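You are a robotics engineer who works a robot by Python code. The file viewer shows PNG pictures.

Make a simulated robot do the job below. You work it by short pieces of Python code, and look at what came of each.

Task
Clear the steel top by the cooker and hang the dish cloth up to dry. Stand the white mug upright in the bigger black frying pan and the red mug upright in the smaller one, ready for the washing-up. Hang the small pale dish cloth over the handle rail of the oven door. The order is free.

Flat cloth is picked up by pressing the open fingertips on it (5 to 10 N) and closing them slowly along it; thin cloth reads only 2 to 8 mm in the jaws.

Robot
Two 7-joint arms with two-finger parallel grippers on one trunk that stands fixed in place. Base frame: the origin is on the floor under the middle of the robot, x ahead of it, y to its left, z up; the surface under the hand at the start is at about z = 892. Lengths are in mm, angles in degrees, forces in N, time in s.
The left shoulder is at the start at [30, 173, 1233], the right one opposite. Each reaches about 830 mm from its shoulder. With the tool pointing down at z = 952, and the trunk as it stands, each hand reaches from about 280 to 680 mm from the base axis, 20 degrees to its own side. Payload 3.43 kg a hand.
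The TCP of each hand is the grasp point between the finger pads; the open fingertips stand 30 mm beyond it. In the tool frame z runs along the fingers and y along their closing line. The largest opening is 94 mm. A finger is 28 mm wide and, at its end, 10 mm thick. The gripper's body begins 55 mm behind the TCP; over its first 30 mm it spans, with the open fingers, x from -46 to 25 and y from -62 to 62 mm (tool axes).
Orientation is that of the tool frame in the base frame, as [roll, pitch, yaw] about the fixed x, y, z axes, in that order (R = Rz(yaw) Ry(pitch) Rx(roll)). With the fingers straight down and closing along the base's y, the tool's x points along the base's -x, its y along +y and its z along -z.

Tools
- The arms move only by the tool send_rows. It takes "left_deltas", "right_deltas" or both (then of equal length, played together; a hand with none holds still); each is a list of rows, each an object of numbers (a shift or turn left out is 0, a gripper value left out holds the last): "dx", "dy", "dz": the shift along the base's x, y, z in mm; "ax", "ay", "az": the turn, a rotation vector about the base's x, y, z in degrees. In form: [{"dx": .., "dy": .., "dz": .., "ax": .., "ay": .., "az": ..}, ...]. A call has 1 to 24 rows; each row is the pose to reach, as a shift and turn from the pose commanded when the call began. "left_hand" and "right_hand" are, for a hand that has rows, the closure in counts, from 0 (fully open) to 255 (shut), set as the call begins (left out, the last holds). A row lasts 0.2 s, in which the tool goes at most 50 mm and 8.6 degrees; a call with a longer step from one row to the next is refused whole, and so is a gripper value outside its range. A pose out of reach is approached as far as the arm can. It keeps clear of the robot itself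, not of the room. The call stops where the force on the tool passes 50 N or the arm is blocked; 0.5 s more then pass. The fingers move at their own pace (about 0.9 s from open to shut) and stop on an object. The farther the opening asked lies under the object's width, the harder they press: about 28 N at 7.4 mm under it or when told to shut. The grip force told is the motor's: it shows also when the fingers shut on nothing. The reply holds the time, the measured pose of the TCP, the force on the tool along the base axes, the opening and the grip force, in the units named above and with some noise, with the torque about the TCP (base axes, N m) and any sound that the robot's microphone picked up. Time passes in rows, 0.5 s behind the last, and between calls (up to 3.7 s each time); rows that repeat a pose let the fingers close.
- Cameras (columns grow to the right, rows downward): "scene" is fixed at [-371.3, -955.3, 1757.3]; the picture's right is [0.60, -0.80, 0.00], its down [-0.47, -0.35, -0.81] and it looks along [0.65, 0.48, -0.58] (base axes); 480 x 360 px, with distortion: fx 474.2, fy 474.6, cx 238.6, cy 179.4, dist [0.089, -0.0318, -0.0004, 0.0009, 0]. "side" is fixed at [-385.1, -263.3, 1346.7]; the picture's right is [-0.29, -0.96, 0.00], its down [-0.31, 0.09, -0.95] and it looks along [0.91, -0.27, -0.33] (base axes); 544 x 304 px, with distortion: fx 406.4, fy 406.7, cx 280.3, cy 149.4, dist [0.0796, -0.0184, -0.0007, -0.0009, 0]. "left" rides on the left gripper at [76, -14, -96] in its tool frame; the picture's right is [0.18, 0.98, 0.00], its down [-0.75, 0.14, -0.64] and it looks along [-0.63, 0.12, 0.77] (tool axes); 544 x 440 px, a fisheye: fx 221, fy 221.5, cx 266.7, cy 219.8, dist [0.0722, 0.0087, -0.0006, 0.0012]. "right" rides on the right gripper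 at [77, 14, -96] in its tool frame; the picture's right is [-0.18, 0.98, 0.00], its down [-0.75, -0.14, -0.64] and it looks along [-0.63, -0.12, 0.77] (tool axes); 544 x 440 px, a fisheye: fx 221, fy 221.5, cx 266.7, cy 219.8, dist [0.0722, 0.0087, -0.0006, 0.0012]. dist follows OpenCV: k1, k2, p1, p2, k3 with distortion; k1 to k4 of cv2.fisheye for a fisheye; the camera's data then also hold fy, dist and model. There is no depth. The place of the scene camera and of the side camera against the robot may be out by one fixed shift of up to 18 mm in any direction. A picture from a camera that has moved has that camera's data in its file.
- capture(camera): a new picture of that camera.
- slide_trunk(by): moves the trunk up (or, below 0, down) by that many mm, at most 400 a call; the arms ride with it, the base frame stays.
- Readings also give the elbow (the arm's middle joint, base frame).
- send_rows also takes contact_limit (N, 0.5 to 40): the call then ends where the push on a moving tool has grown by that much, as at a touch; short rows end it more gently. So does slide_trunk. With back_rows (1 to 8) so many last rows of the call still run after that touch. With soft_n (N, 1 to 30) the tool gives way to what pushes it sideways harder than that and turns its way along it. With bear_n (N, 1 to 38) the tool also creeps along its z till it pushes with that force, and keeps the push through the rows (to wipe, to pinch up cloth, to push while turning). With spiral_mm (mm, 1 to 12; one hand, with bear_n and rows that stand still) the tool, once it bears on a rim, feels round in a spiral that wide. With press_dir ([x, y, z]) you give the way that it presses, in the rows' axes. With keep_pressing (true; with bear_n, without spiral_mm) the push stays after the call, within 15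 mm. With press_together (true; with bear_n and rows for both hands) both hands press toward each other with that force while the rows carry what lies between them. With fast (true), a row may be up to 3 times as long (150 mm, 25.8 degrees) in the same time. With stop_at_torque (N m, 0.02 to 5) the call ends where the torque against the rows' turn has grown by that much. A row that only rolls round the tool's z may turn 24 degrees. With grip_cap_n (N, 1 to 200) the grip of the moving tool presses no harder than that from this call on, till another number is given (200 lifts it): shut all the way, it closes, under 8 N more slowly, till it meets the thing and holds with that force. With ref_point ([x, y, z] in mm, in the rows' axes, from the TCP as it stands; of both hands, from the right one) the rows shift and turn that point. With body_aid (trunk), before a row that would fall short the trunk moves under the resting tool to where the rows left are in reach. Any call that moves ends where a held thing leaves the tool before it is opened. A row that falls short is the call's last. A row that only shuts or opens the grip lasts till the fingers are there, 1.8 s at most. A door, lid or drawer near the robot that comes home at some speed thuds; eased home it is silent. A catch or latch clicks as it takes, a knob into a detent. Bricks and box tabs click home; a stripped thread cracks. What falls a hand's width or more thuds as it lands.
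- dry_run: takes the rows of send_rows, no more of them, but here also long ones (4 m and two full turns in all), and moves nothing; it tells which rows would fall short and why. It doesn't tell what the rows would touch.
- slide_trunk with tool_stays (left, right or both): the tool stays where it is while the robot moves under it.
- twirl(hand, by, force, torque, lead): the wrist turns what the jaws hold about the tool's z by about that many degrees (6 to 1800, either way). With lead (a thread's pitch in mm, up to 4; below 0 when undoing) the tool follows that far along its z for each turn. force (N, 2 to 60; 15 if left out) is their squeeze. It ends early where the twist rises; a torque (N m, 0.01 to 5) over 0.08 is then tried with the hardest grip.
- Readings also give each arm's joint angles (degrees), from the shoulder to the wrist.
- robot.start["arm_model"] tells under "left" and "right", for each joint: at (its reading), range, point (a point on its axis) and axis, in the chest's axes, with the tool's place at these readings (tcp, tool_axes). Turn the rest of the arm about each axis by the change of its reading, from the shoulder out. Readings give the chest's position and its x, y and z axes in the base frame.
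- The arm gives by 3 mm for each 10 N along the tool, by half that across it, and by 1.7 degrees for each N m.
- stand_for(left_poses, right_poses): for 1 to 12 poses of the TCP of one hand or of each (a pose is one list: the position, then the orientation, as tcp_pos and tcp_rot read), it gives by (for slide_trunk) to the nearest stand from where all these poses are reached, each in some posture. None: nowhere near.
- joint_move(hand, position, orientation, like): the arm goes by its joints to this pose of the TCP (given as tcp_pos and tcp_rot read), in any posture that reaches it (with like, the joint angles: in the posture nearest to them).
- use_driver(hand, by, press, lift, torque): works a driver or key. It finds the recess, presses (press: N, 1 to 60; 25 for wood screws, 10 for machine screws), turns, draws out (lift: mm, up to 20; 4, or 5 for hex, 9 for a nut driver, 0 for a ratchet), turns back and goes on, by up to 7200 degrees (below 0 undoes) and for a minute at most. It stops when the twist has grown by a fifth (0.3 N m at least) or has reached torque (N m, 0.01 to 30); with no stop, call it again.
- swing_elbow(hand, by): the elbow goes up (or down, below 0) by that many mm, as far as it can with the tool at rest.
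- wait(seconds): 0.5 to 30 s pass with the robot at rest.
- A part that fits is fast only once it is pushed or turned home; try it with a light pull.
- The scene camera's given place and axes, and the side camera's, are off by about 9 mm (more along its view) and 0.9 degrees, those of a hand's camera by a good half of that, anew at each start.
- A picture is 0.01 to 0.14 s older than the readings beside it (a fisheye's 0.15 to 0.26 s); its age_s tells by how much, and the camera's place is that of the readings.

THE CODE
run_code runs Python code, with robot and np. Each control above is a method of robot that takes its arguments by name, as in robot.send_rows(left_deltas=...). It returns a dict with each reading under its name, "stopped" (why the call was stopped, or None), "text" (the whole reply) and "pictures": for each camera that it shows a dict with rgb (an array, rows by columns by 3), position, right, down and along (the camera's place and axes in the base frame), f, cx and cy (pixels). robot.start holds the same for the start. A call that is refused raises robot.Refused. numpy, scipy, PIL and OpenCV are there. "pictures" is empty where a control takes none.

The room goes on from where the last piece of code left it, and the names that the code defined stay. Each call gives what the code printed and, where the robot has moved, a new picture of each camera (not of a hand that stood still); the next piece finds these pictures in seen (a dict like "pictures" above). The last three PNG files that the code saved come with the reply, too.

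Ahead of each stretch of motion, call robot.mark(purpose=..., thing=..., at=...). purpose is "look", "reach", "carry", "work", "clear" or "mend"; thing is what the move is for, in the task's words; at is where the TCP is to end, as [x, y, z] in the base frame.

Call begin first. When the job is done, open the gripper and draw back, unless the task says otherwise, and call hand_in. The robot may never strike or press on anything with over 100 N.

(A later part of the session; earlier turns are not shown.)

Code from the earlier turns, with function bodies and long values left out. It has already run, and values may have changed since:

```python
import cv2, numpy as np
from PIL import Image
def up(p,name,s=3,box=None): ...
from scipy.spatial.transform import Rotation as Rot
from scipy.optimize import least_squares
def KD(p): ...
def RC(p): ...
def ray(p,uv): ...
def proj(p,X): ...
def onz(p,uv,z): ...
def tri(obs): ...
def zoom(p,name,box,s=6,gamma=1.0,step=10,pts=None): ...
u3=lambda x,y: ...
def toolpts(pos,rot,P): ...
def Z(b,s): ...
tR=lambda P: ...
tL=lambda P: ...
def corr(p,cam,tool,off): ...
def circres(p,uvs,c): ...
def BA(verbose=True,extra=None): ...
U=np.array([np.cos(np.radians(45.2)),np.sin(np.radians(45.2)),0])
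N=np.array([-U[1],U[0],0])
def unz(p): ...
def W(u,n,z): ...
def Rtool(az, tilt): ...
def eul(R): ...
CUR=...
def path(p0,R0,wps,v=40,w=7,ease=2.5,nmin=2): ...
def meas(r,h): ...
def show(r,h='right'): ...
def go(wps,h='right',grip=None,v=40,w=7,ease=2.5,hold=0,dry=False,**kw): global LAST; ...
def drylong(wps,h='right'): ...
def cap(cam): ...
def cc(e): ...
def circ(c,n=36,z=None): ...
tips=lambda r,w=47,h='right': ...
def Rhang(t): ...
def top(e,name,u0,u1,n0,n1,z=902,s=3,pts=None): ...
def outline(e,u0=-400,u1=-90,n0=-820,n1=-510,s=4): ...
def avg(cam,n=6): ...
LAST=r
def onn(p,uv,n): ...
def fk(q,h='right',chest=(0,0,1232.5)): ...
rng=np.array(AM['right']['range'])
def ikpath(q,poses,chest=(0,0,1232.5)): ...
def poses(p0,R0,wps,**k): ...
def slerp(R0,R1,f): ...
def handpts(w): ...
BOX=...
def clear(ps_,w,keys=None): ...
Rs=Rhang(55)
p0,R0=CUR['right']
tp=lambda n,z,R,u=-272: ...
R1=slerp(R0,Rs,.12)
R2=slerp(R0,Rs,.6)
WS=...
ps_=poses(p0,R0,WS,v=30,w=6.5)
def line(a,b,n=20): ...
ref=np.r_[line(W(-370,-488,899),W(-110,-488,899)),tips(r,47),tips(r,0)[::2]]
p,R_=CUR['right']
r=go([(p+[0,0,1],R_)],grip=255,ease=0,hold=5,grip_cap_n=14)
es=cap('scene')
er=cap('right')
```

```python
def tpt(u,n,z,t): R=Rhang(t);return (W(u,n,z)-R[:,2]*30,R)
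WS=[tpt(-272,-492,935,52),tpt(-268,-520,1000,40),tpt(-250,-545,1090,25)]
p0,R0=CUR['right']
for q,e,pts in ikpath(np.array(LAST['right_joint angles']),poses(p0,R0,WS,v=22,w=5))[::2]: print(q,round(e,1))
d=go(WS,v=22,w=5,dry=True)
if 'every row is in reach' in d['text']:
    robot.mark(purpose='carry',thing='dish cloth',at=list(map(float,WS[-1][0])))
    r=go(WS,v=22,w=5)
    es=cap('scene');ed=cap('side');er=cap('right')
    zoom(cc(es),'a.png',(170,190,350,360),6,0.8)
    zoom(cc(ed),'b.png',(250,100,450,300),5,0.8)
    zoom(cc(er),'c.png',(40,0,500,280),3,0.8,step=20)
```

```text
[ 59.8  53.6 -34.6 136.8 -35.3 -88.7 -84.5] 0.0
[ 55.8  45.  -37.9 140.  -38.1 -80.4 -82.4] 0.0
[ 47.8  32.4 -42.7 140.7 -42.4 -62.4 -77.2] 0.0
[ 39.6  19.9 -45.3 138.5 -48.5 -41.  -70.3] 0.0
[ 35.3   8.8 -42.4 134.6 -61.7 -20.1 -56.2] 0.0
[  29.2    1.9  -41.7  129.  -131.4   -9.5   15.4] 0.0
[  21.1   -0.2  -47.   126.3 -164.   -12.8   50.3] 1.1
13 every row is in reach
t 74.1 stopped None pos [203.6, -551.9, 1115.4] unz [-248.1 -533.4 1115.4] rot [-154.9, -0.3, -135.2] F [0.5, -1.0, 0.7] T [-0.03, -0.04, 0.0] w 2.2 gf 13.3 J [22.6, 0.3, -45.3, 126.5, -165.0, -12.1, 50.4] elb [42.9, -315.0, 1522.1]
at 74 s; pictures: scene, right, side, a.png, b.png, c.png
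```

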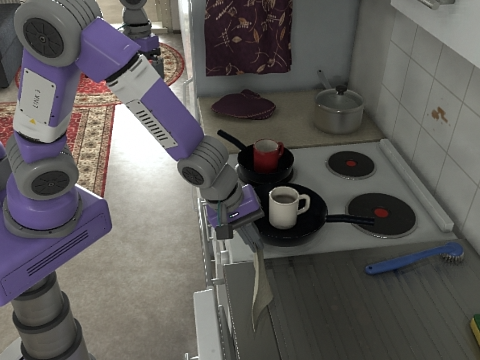

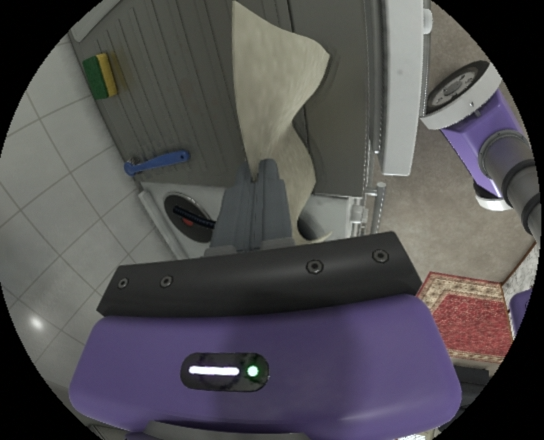

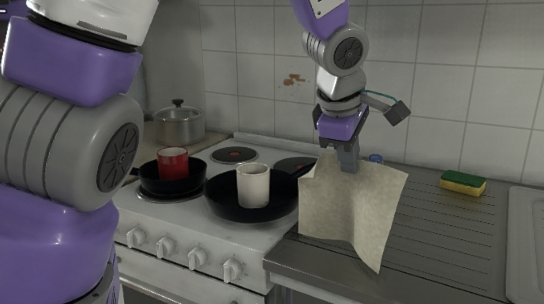

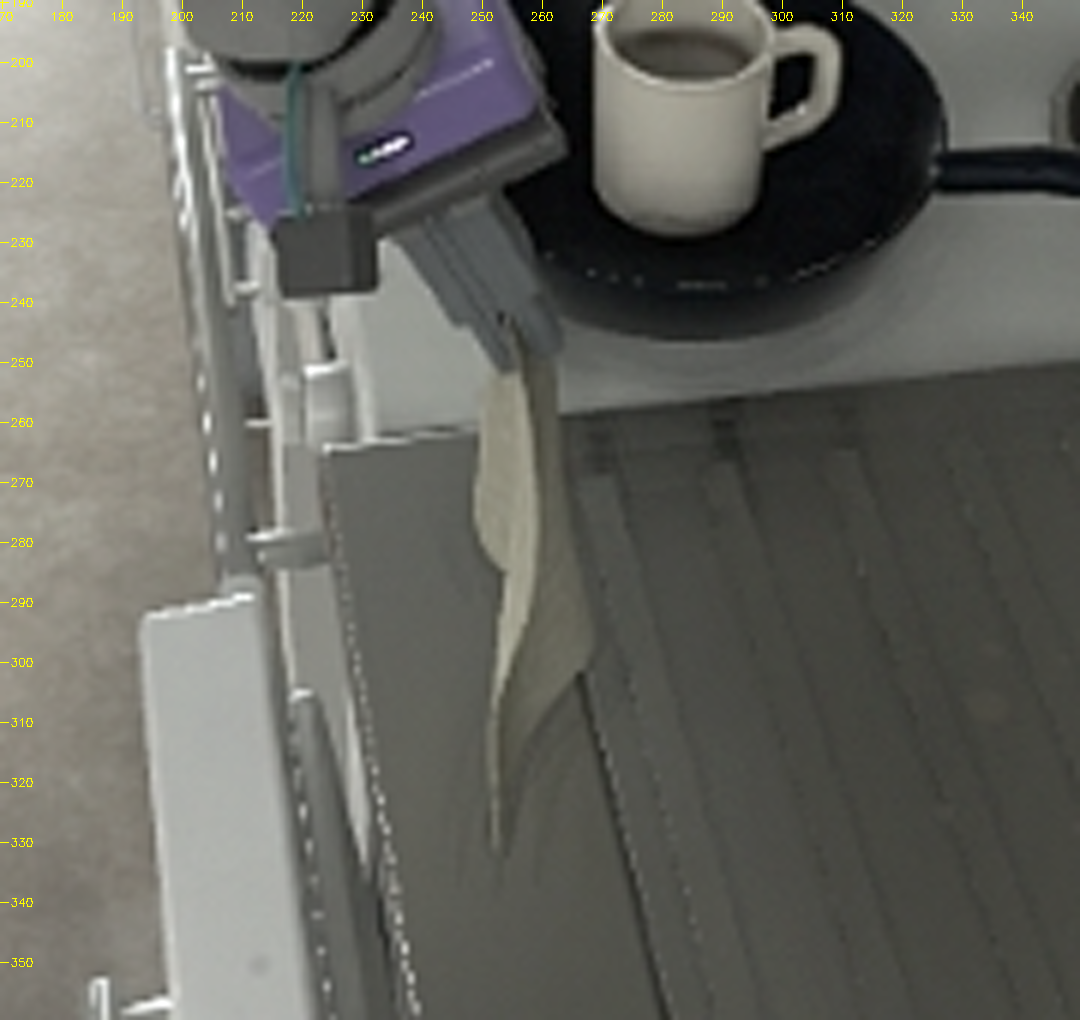

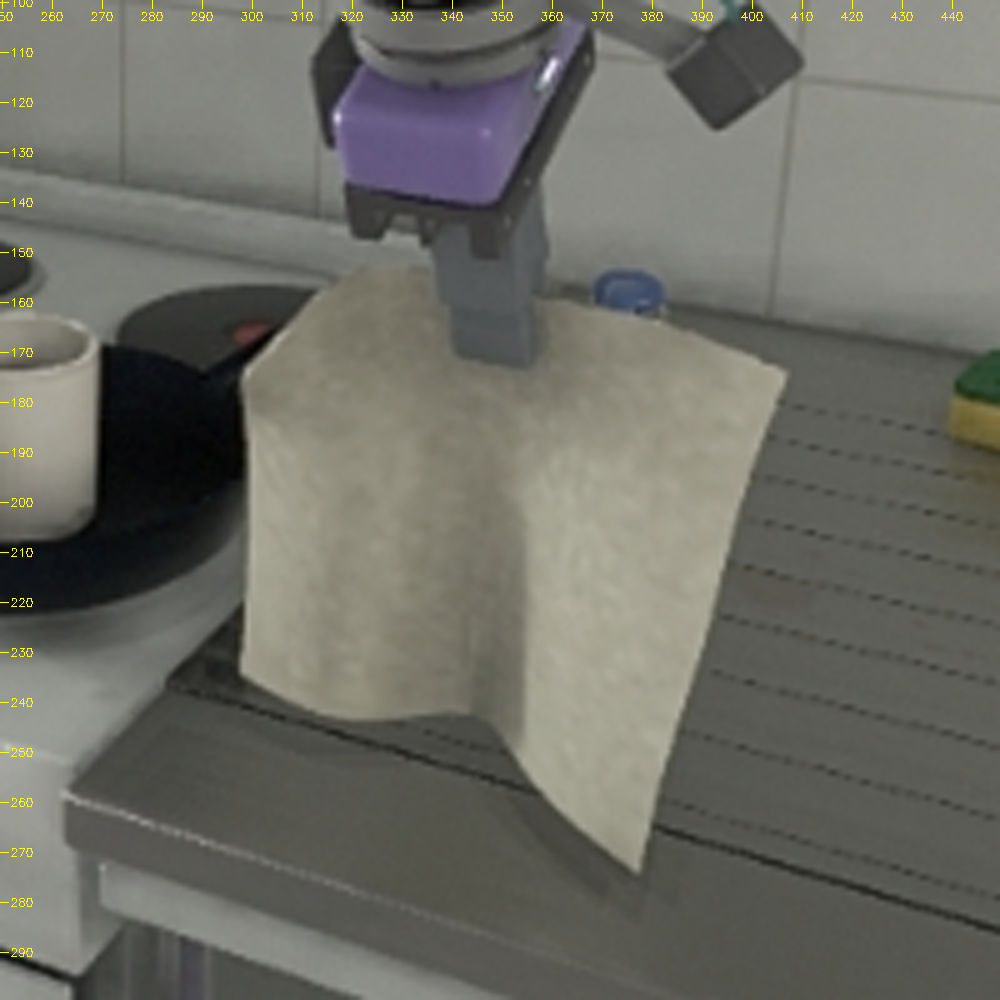

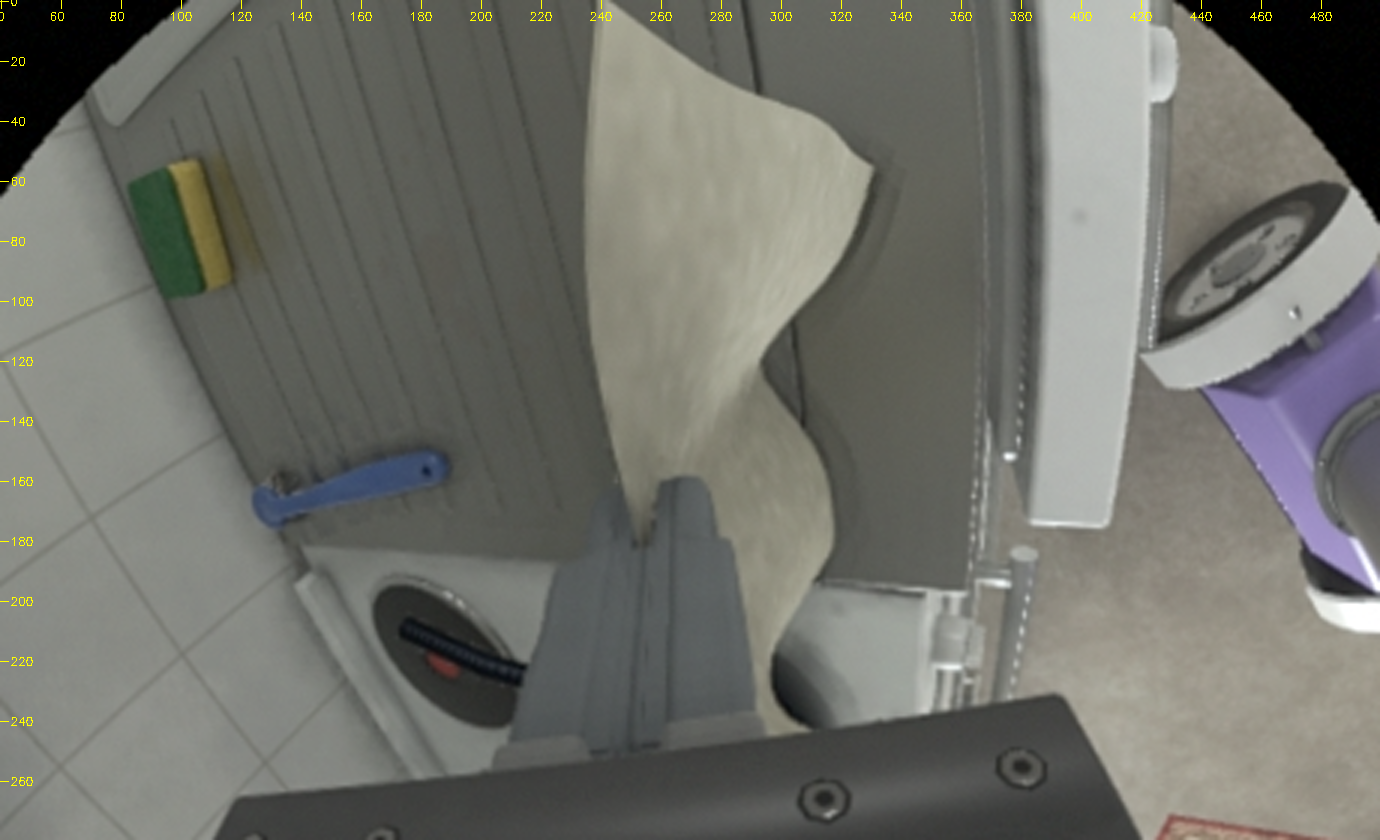

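```python
ya=Z((170,190),6);yb=Z((250,100),5);yc=Z((40,0),3)
pm,Rm=meas(r,'right');tip=pm+Rm[:,2]*30;print('tip',unz(tip))
for nm,o in {'near low corner':[(cc(es),ya(497,855)),(cc(ed),yb(638,873)),(cc(er),yc(873,168))],'mid low':[(cc(es),ya(592,660)),(cc(ed),yb(475,712)),(cc(er),yc(762,365))],
 'far bulge':[(cc(ed),yb(330,718)),(cc(er),yc(833,500))],'far corner':[(cc(ed),yb(241,675)),(cc(er),yc(772,670))],'near top':[(cc(ed),yb(786,373)),(cc(er),yc(605,-8))]}.items():
    h,e=tri(o);print(nm,unz(h),'rel',unz(h-tip),e)
def both(wr,wl,v=30,w=6,ease=2.5):
    a=path(*CUR['right'],wr,v,w,ease);b=path(*CUR['left'],wl,40,7,2.5)
    n=max(len(a),len(b));return a+[a[-1]]*(n-len(a)),b+[b[-1]]*(n-len(b))
pl,Rl=CUR['left'];WL=[(np.array([440,190,1230.]),Rl)]
for t in (25,35):
    WR=[tpt(-180,-520,1105,25),tpt(-50,-480,1095,25),tpt(90,-440,1030,(25+t)/2),tpt(150,-435,975,t)]
    a,b=both(WR,WL);d=robot.dry_run(right_deltas=a,left_deltas=b);print(t,len(a),d['text'])
    for q,e,pts in ikpath(np.array(LAST['right_joint angles']),poses(*CUR['right'],WR+[tpt(150,-475,950,t),tpt(150,-455,850,45),tpt(150,-400,770,60)],v=30,w=6))[::3]: print(q,round(e,1),unz(pts[3]))
```

```text
tip [-248.4 -546.1 1088.2]
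near low corner [-315.  -527.2  910.4] rel [ -66.6   18.8 -177.8] [array([ 0.6, -0.9]), array([0.2, 0.7]), array([ 0.9, -0.6])]
mid low [-239.3 -578.5  920.4] rel [   9.1  -32.4 -167.9] [array([ 1.5, -3. ]), array([1.1, 1.7]), array([ 2.7, -1.7])]
far bulge [-180.3 -554.5  922.1] rel [  68.1   -8.4 -166.1] [array([-3.4, -2.5]), array([ 0. , -5.7])]
far corner [-119.7 -574.2  941.4] rel [ 128.7  -28.1 -146.8] [array([ -8.8, -14.8]), array([  7. , -21.2])]
near top [-346.4 -521.6 1106. ] rel [-98.1  24.4  17.8] [array([ 0.2, -0.1]), array([0.5, 0.5])]
25 18 every row is in reach
[  35.8   -0.9  -31.3  127.1 -164.   -12.5   54.8] 4.2 [-193.5 -247.8 1525.6]
[ 103.   -10.5   44.1  136.3 -162.9  -10.3   59.2] 0.0 [-139.7 -225.5 1544. ]
[ 109.5  -20.1   64.8  143.6 -153.6   -6.6   66.6] 0.0 [ -79.1 -209.  1549.4]
[ 114.1  -30.    86.   145.8 -140.1   -4.4   73. ] 0.0 [ -14.6 -193.6 1540.8]
[ 122.7  -38.5  110.4  143.  -127.5    0.6   78.9] 0.0 [  44.4 -197.8 1516.9]
[ 129.   -50.2  128.1  134.6 -121.8    3.6   87.3] 8.1 [ 107.1 -198.6 1474.4]
[ 129.   -60.9  133.2  127.  -164.     9.2  132.5] 86.1 [ 150.7 -181.4 1432.4]
[ 129.   -84.   137.4  123.5 -143.    27.5  137.9] 59.9 [ 210.2 -146.7 1320.8]
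[ 129.   -84.   147.   117.4 -113.4   48.1  124.5] 172.5 [ 210.8 -141.3 1318.5]
35 18 every row is in reach
[  35.7   -0.9  -31.4  127.1 -164.   -12.5   54.8] 4.2 [-193.6 -247.8 1525.6]
[ 102.9  -10.5   44.   136.2 -162.9  -10.4   59.1] 0.0 [-140.  -225.6 1544. ]
[ 109.6  -20.    64.6  143.5 -153.7   -6.6   66.5] 0.0 [ -79.8 -209.3 1549.3]
[ 113.6  -29.5   85.7  146.2 -140.2   -3.3   72.8] 0.0 [ -17.6 -193.7 1541.7]
[ 123.6  -36.2  114.   145.4 -128.1    8.2   80.3] 0.0 [  34.9 -203.3 1520.4]
[ 129.   -51.5  132.5  138.6 -126.7   16.8   97.3] 0.3 [ 114.2 -194.7 1468.9]
[ 129.   -69.6  128.6  128.5 -164.    14.9  141.3] 29.9 [ 177.4 -171.4 1395. ]
[ 129.   -84.   137.8  123.5 -141.8   28.   137. ] 61.2 [ 210.2 -146.5 1320.7]
[ 129.   -84.   147.   117.5 -114.2   47.3  124.8] 170.5 [ 210.8 -141.3 1318.5]
at 77 s; pictures: scene, side
```

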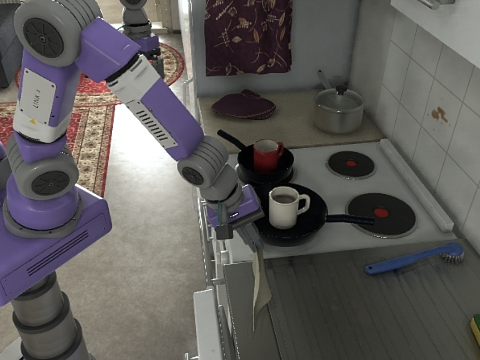

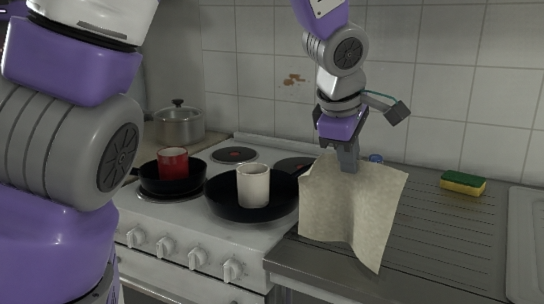

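```python
def iksol(p,R,q,chest=(0,0,1232.5)):
    def f(q):
        pp,RR,_,_=fk(q,chest=chest);return np.r_[(p-pp)/100,Rot.from_matrix(R@RR.T).as_rotvec(),1e-5*(q-qq)]
    qq=np.array(q,float);so=least_squares(f,np.clip(qq,rng[:,0]+1,rng[:,1]-1),bounds=(rng[:,0],rng[:,1]));return so.x,np.abs(so.fun[:6]).max()
for nm,(p,R) in {'pre':tpt(150,-430,975,25),'in':tpt(150,-475,950,25),'mid':tpt(150,-455,850,45),'end':tpt(150,-400,770,55)}.items():
    print(nm)
    for q in ([-20,20,-30,120,-130,20,80],[-20,20,-30,120,50,-20,-100],[10,30,10,120,-130,20,80],[10,30,10,120,50,-20,-100]):
        x,e=iksol(p,R,q);print('  ',x,round(e,4),unz(fk(x)[2][3]))
def dry2(WR,WL):
    def rr(wps,h): 
        p0,R0=CUR[h];return [dict(zip(('dx','dy','dz','ax','ay','az'),map(float,np.r_[np.array(p)-p0,Rot.from_matrix(R@R0.T).as_rotvec(degrees=True)]))) for p,R in wps]
    a=rr(WR,'right');b=rr(WL,'left');b=b+[b[-1]]*(len(a)-len(b))
    print(robot.dry_run(right_deltas=a,left_deltas=b)['text'])
tail=[tpt(150,-475,950,25),tpt(150,-470,900,35),tpt(150,-455,850,45),tpt(150,-400,770,55),tpt(150,-330,800,45)]
dry2([tpt(-180,-520,1105,25),tpt(-50,-480,1095,25),tpt(90,-440,1030,25),tpt(150,-435,975,25)]+tail,WL)
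dry2([tpt(-180,-505,1090,20),tpt(-80,-470,1070,12),tpt(60,-430,1010,12),tpt(150,-430,975,20)]+tail,WL)
```

```text
pre
   [ -28.3   42.   -25.8  132.2 -100.2   22.9   60.4] 0.0 [  65.3 -284.8 1471.8]
   [ -28.3   42.   -25.8  132.2   79.8  -22.9 -119.6] 0.0 [  65.3 -284.9 1471.8]
   [  -1.1   38.6    4.6  132.2 -101.4   41.5   53.8] 0.0 [   8.3 -356.5 1450.9]
   [  -1.1   38.7    4.6  132.2   78.6  -41.6 -126.2] 0.0 [   8.4 -356.5 1450.8]
in
   [ -29.1   50.   -35.7  125.1 -109.1   12.9   67.4] 0.0 [  97.7 -286.6 1444.3]
   [ -29.1   50.1  -35.7  125.1   71.   -12.9 -112.7] 0.0 [  97.8 -286.5 1444.3]
   [   2.    42.7    0.4  125.1 -104.6   37.2   50.3] 0.0 [  13.2 -373.9 1429.7]
   [   2.    42.7    0.4  125.1   75.5  -37.2 -129.7] 0.0 [  13.2 -373.9 1429.6]
mid
   [ -20.4   75.   -19.1  122.2 -128.3   52.1  101.6] 0.0 [ 167.1 -304.8 1315. ]
   [-20.5  75.  -19.1 122.2  51.7 -52.1 -78.4] 0.0 [ 167.2 -304.7 1314.9]
   [  -3.8   71.7   -3.9  122.2 -130.    65.7   88.8] 0.0 [ 117.2 -372.3 1302.2]
   [ -3.8  71.8  -3.9 122.2  50.  -65.7 -91.2] 0.0 [ 117.3 -372.2 1302.1]
end
   [ -27.2   99.3  -15.9  109.  -116.4   63.7  109.7] 0.0 [ 207.5 -234.3 1197.8]
   [-27.2  99.4 -15.9 109.   63.6 -63.7 -70.3] 0.0 [ 207.5 -234.2 1197.6]
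   [ -10.6   96.3   -4.9  109.  -124.9   79.1  100.1] 0.0 [ 171.8 -311.  1185.3]
   [-10.6  96.3  -4.9 109.   55.1 -79.1 -79.9] 0.0 [ 171.8 -310.9 1185.1]
every row is in reach
every row is in reach
at 77 s; pictures: scene, side
```

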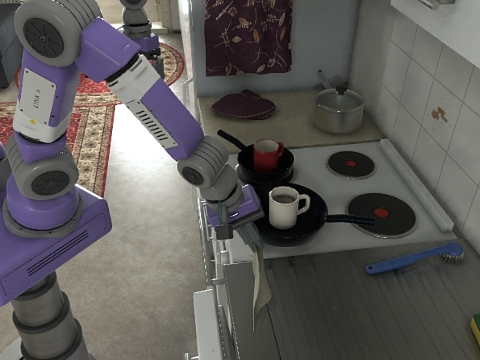

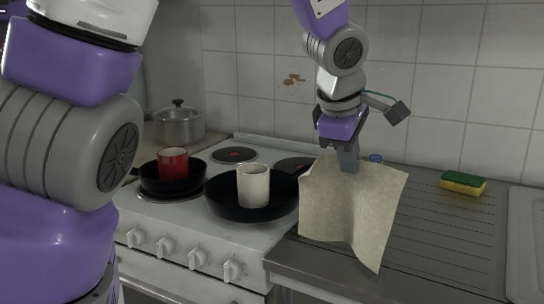

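```python
er2=cap('right')
a=er[1]['rgb'][120:220,200:320];b=er2[1]['rgb'][120:220,200:320]
up(np.hstack([a,b]),'a.png',6)
WR=[tpt(-180,-512,1094,23),tpt(-70,-482,1075,20),tpt(60,-440,1020,20),tpt(150,-432,965,22)]
A_,B_=both(WR,WL,v=32)
p0,R0=CUR['right']
tl=[dict(zip(('dx','dy','dz','ax','ay','az'),map(float,np.r_[np.array(p)-p0,Rot.from_matrix(R@R0.T).as_rotvec(degrees=True)]))) for p,R in tail]
print(len(A_),robot.dry_run(right_deltas=A_+tl,left_deltas=B_+[B_[-1]]*len(tl))['text'])
for p,R in poses(p0,R0,WR,v=32,w=6): print(np.round(np.linalg.norm(p-R[:,2]*205-[30,-173,1233])),end=' ')
```

```text
17 every row is in reach
340.0 328.0 310.0 295.0 284.0 276.0 271.0 265.0 260.0 258.0 260.0 267.0 279.0 293.0 310.0 322.0 326.0
at 77 s; pictures: scene, side, a.png
```

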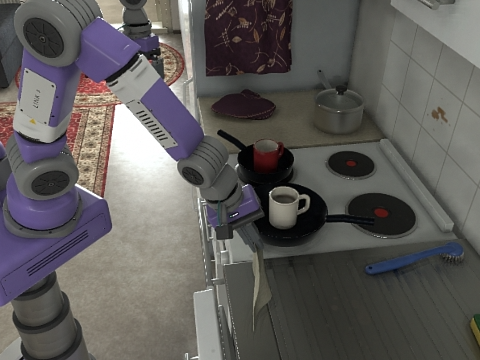

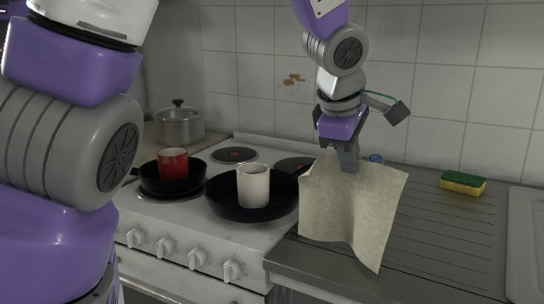

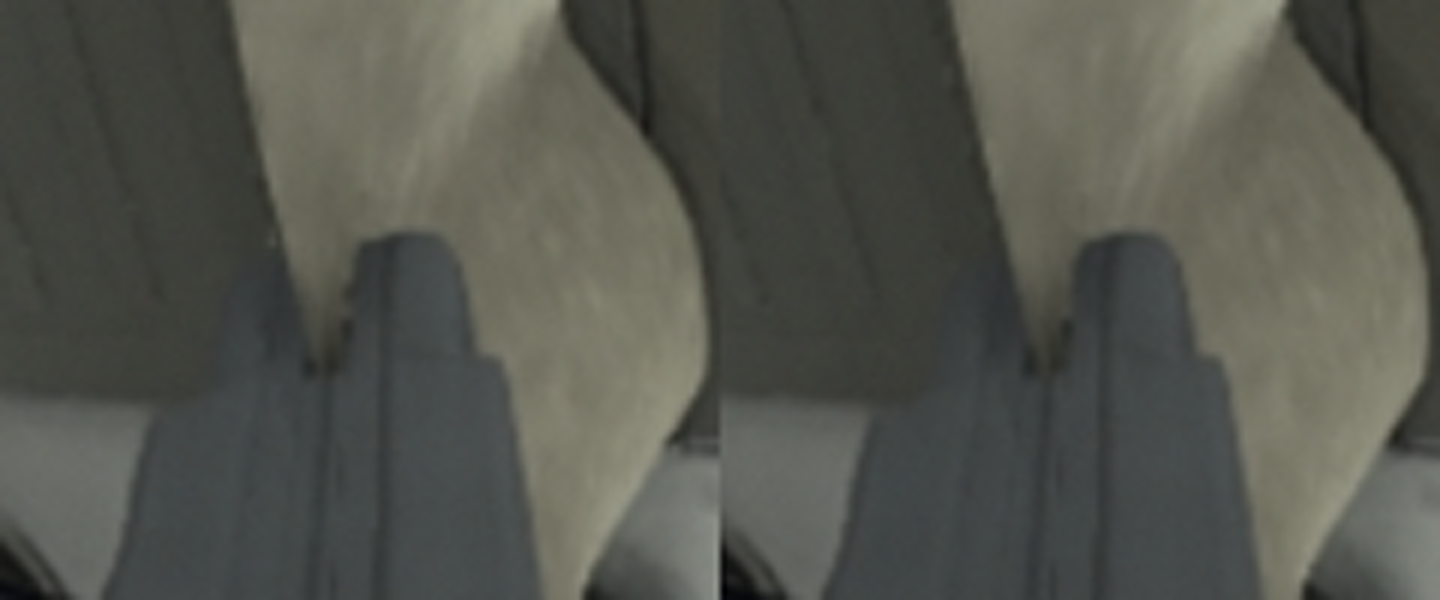

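```python
robot.mark(purpose='carry',thing='dish cloth',at=list(map(float,WR[-1][0])))
r=robot.send_rows(right_deltas=A_,left_deltas=B_);LAST=r;show(r);show(r,'left')
CUR['right']=WR[-1] if not r['stopped'] and np.linalg.norm(meas(r,'right')[0]-WR[-1][0])<6 else meas(r,'right');CUR['left']=meas(r,'left')
print(r['text'][-300:])
REF=np.r_[line(W(-46,-458,751),W(341,-458,751),30)]
def look(r):
    global es,ed,er,el
    es=cap('scene');ed=cap('side');er=cap('right');el=cap('left')
    zoom(cc(er),'a.png',(120,0,480,260),4,0.8,step=20,pts=REF)
    a=[]
    zoom(cc(es),'t1.png',(160,140,260,300),6,0.8,pts=REF);zoom(cc(ed),'t2.png',(90,144,250,304),6,0.8,pts=REF)
    Image.fromarray(np.hstack([np.array(Image.open('t1.png')),np.array(Image.open('t2.png'))])).save('b.png')
    import os;os.remove('t1.png');os.remove('t2.png')
    zoom(cc(el),'c.png',(40,0,260,180),6,0.8,pts=REF)
look(r)
```

```text
t 83.5 stopped None pos [402.7, -188.4, 991.6] unz [ 150.1 -418.5  991.6] rot [-158.4, -0.4, -134.9] F [-0.6, -0.1, 0.2] T [-0.05, 0.02, 0.01] w 2.2 gf 14.1 J [-54.8, 66.5, -61.5, 130.0, -85.4, -15.3, 58.0] elb [227.7, 0.5, 1418.5]
t 83.5 stopped None pos [439.6, 190.0, 1230.8] unz [ 444.6 -178.  1230.8] rot [-180.0, 0.0, -180.0] F [0.0, -0.2, -0.9] T [-0.03, 0.02, 0.03] w 93.7 gf 0.0 J [-12.7, 17.6, -6.5, 99.0, -19.6, 67.1, 14.8] elb [157.7, 251.9, 1520.8]
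.5, 1418.5]
left joints allow a turn about the tool's z of: [200.0, -200.0]
right joints allow a turn about the tool's z of: [290.0, -240.0]
trunk travel left (down, up): [-350.0, 60.0]
chest position: [-0.9, -0.0, 1234.1]
chest axes: [[1.0, 0.0, -0.0001], [0.0, 1.0, -0.0001], [0.0001, 0.0001, 1.0]]
at 84 s; pictures: scene, right, left, side, a.png, b.png, c.png
```

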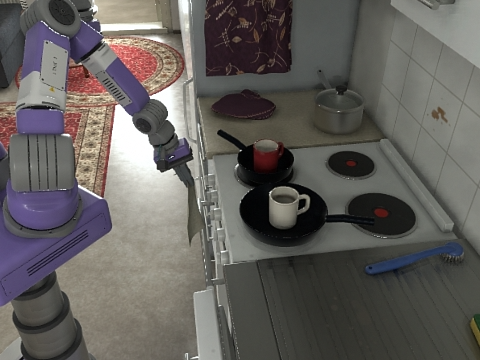

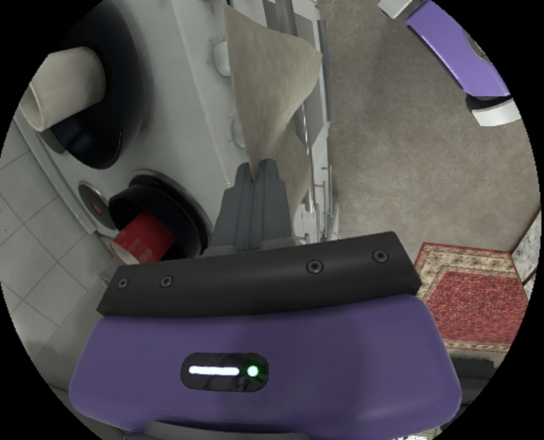

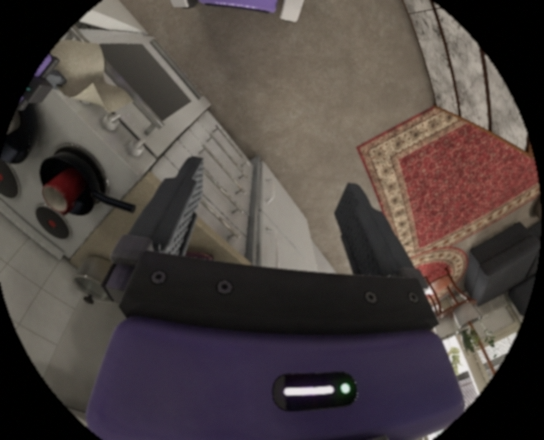

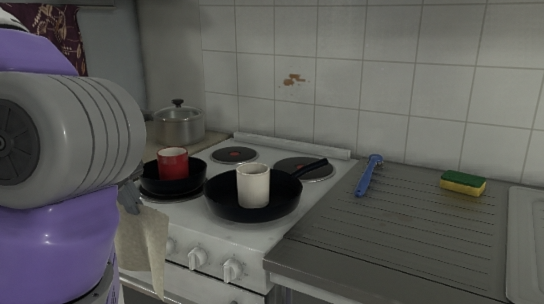

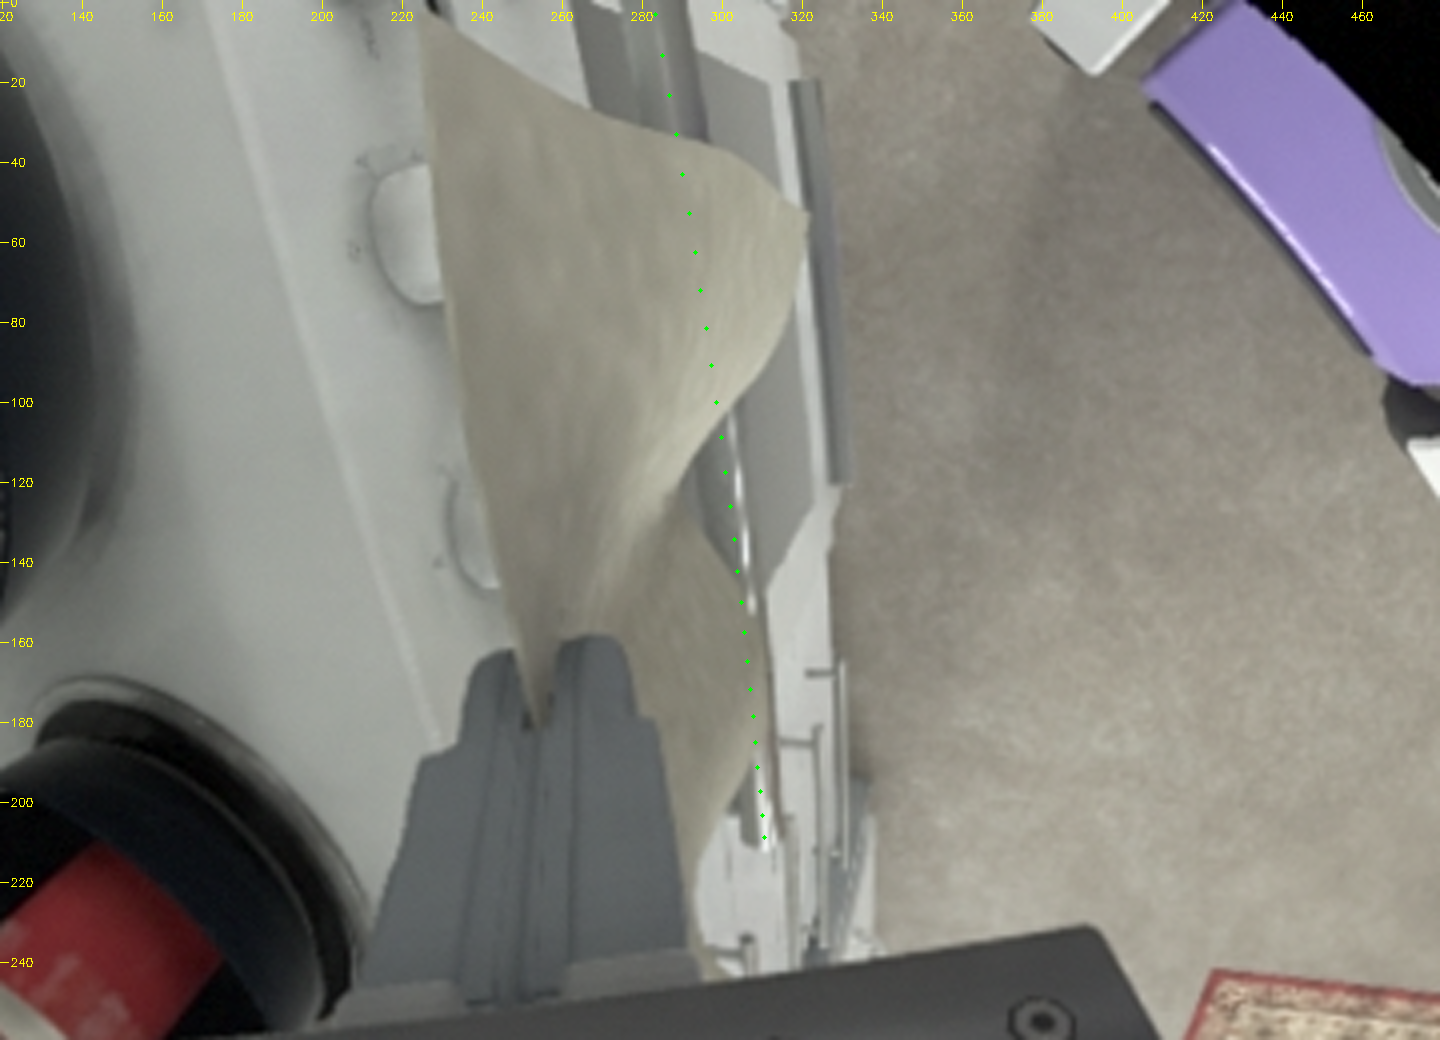

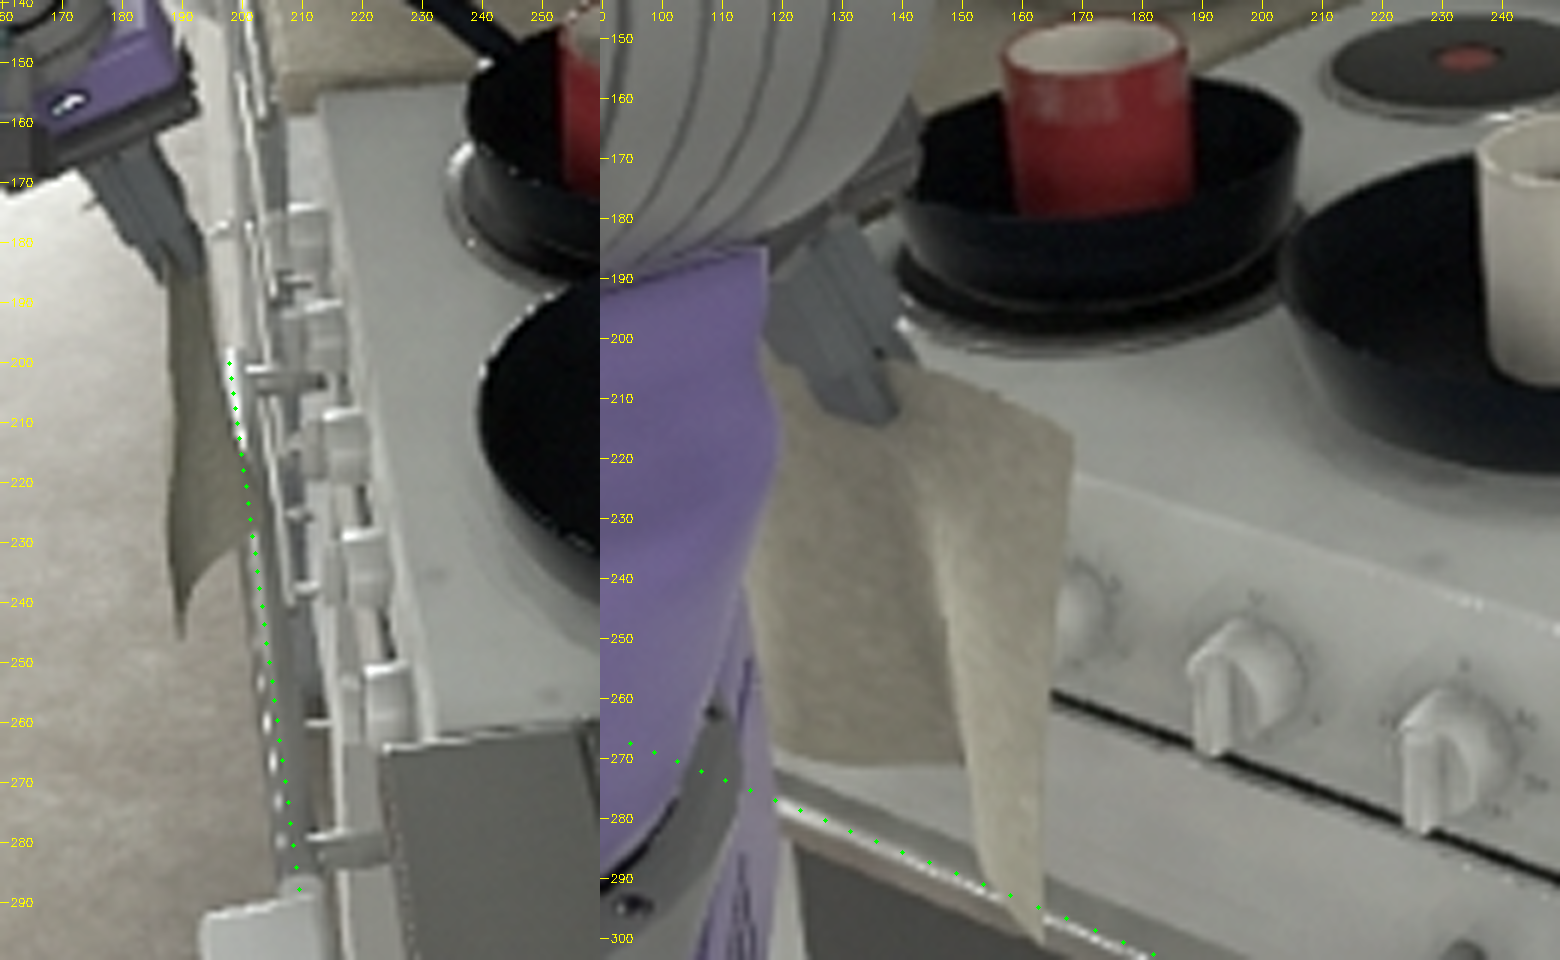

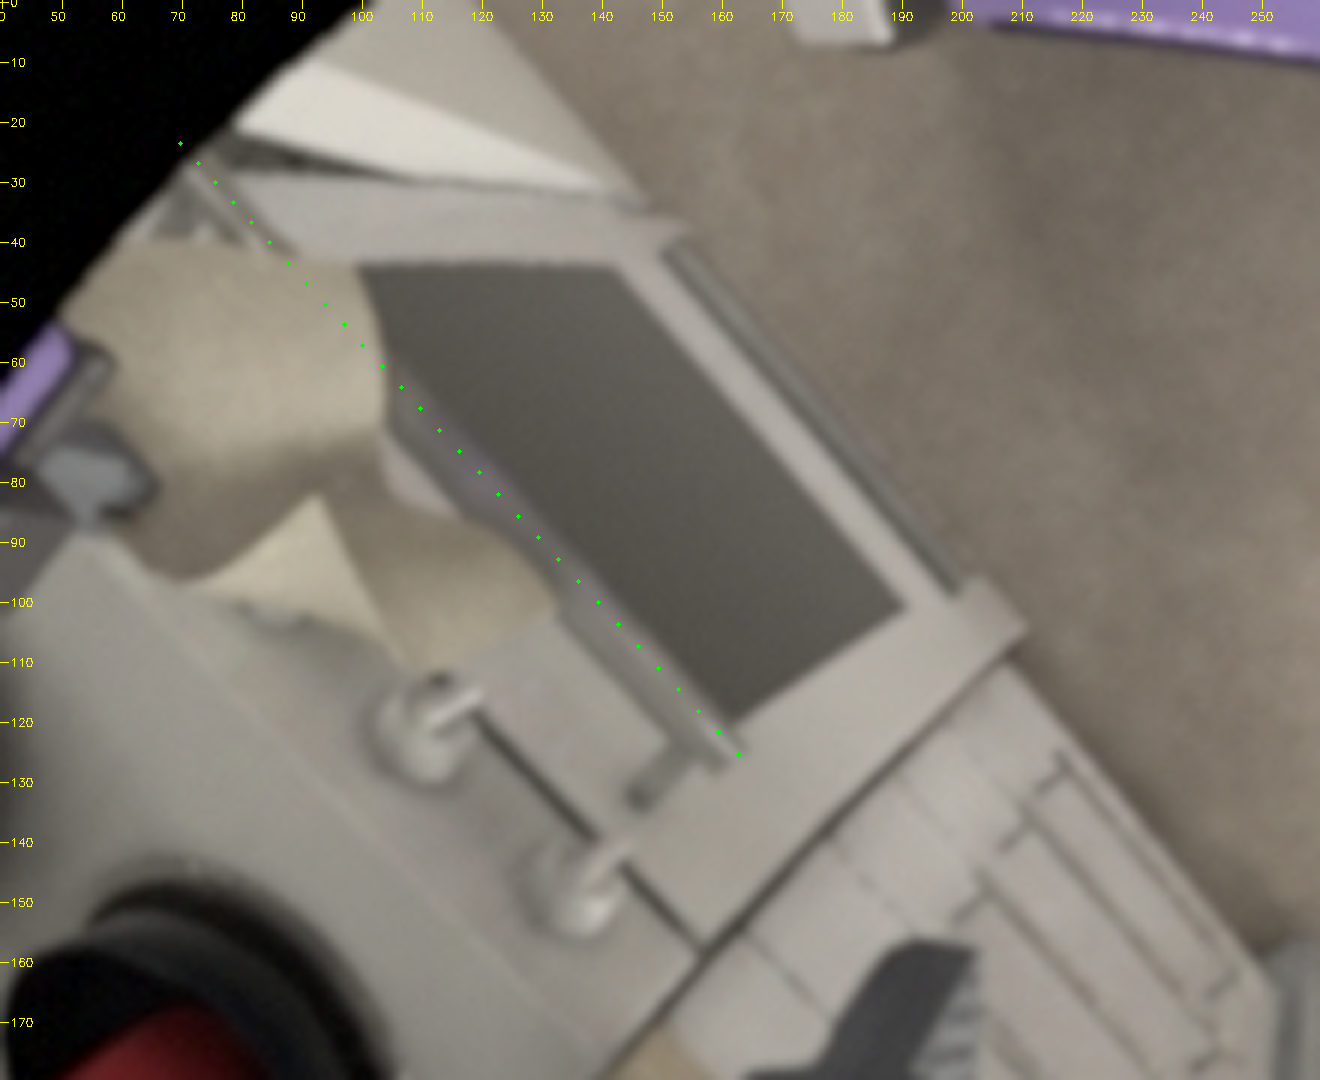

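```python
wr=Z((120,0),4);wl=Z((40,0),6);wsc=Z((160,140),6);wsd=lambda x,y:Z((90,144),6)(x-600,y)
pm,Rm=meas(r,'right');tip=pm+Rm[:,2]*30;print('tip',unz(tip))
for nm,o in {'near low':[(cc(es),wsc(181,643)),(cc(ed),wsd(1043,947)),(cc(er),wr(808,212))],'far low':[(cc(el),wl(557,612)),(cc(er),wr(755,765))],
 'crest':[(cc(el),wl(385,485)),(cc(er),wr(672,495))],'dog ear':[(cc(el),wl(315,495)),(cc(es),wsc(82,208))],
 'rail far end':[(cc(el),wl(732,762)),(cc(er),wr(758,850)),(cc(es),wsc(232,350))]}.items():
    h,e=tri(o);print(nm,unz(h),'rel',unz(h-tip),e)
zb_=tip[2]-172
print('hem from right cam',[unz(onz(cc(er),wr(*q),zb_)-tip)[:2] for q in[(808,212),(797,300),(760,368),(720,420),(680,485),(710,545),(750,600),(768,660),(755,765)]])
print('hem from left cam',[unz(onz(cc(el),wl(*q),zb_)-tip)[:2] for q in[(355,265),(378,330),(386,410),(385,480),(420,515),(480,530),(525,565),(557,612)]])
print('knob bases',[unz(onn(cc(er),wr(*q),-507)) for q in[(371,230),(420,165),(430,304),(446,530),(490,588)]])
a=np.linspace(0,6.28,16)
KN=np.concatenate([[W(u+20*np.cos(t),-507,836+20*np.sin(t)) for t in a]+[W(u,-484,z) for z in(817,836,855)] for u in(-19,68,155,242,329)])
zoom(cc(el),'a.png',(40,0,260,180),6,0.8,pts=KN);zoom(cc(ed),'b.png',(130,200,290,304),8,0.8,pts=KN);zoom(cc(es),'c.png',(170,160,250,300),8,0.8,pts=KN)
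```

```text
tip [ 149.9 -429.5  963.7]
near low [  79.6 -413.4  786.8] rel [ -70.2   16.2 -176.9] [array([-0.6,  1. ]), array([-0.3, -1. ]), array([-1.1,  0.6])]
far low [ 253.2 -438.1  819. ] rel [ 103.4   -8.6 -144.7] [array([-0.2,  0.4]), array([ 0.7, -0.3])]
crest [ 159.3 -461.   807.7] rel [   9.4  -31.5 -156. ] [array([ 0.2, -0.3]), array([-0.7,  0.3])]
dog ear [ 207.3 -386.9  960.3] rel [57.5 42.6 -3.4] [array([ 0.2, -0.3]), array([ 0.2, -0.1])]
rail far end [ 342.5 -459.4  758.7] rel [ 192.6  -29.8 -205. ] [array([-0.1,  0.2]), array([-0.2, -0.1]), array([-0.2,  0.1])]
hem from right cam [array([-70.8,  18.3]), array([-45.7,  12.2]), array([-26.1,  -1.4]), array([-10.6, -16.2]), array([ 10.4, -32.9]), array([ 32.2, -25.3]), array([ 52.8, -13.3]), array([76.2, -8.8]), array([122.4, -17.6])]
hem from left cam [array([-65.4,  15.3]), array([-40.1,   3.6]), array([-16.4, -18.1]), array([  1.5, -40.7]), array([ 23.4, -39.8]), array([ 48.4, -23.7]), array([ 73. , -19.3]), array([ 96.5, -23.3])]
knob bases [array([  63.1, -507. ,  864. ]), array([  47. , -507. ,  832.6]), array([  85.7, -507. ,  845.3]), array([ 146.3, -507. ,  866.8]), array([ 170.8, -507. ,  852.1])]
at 84 s; pictures: a.png, b.png, c.png
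```

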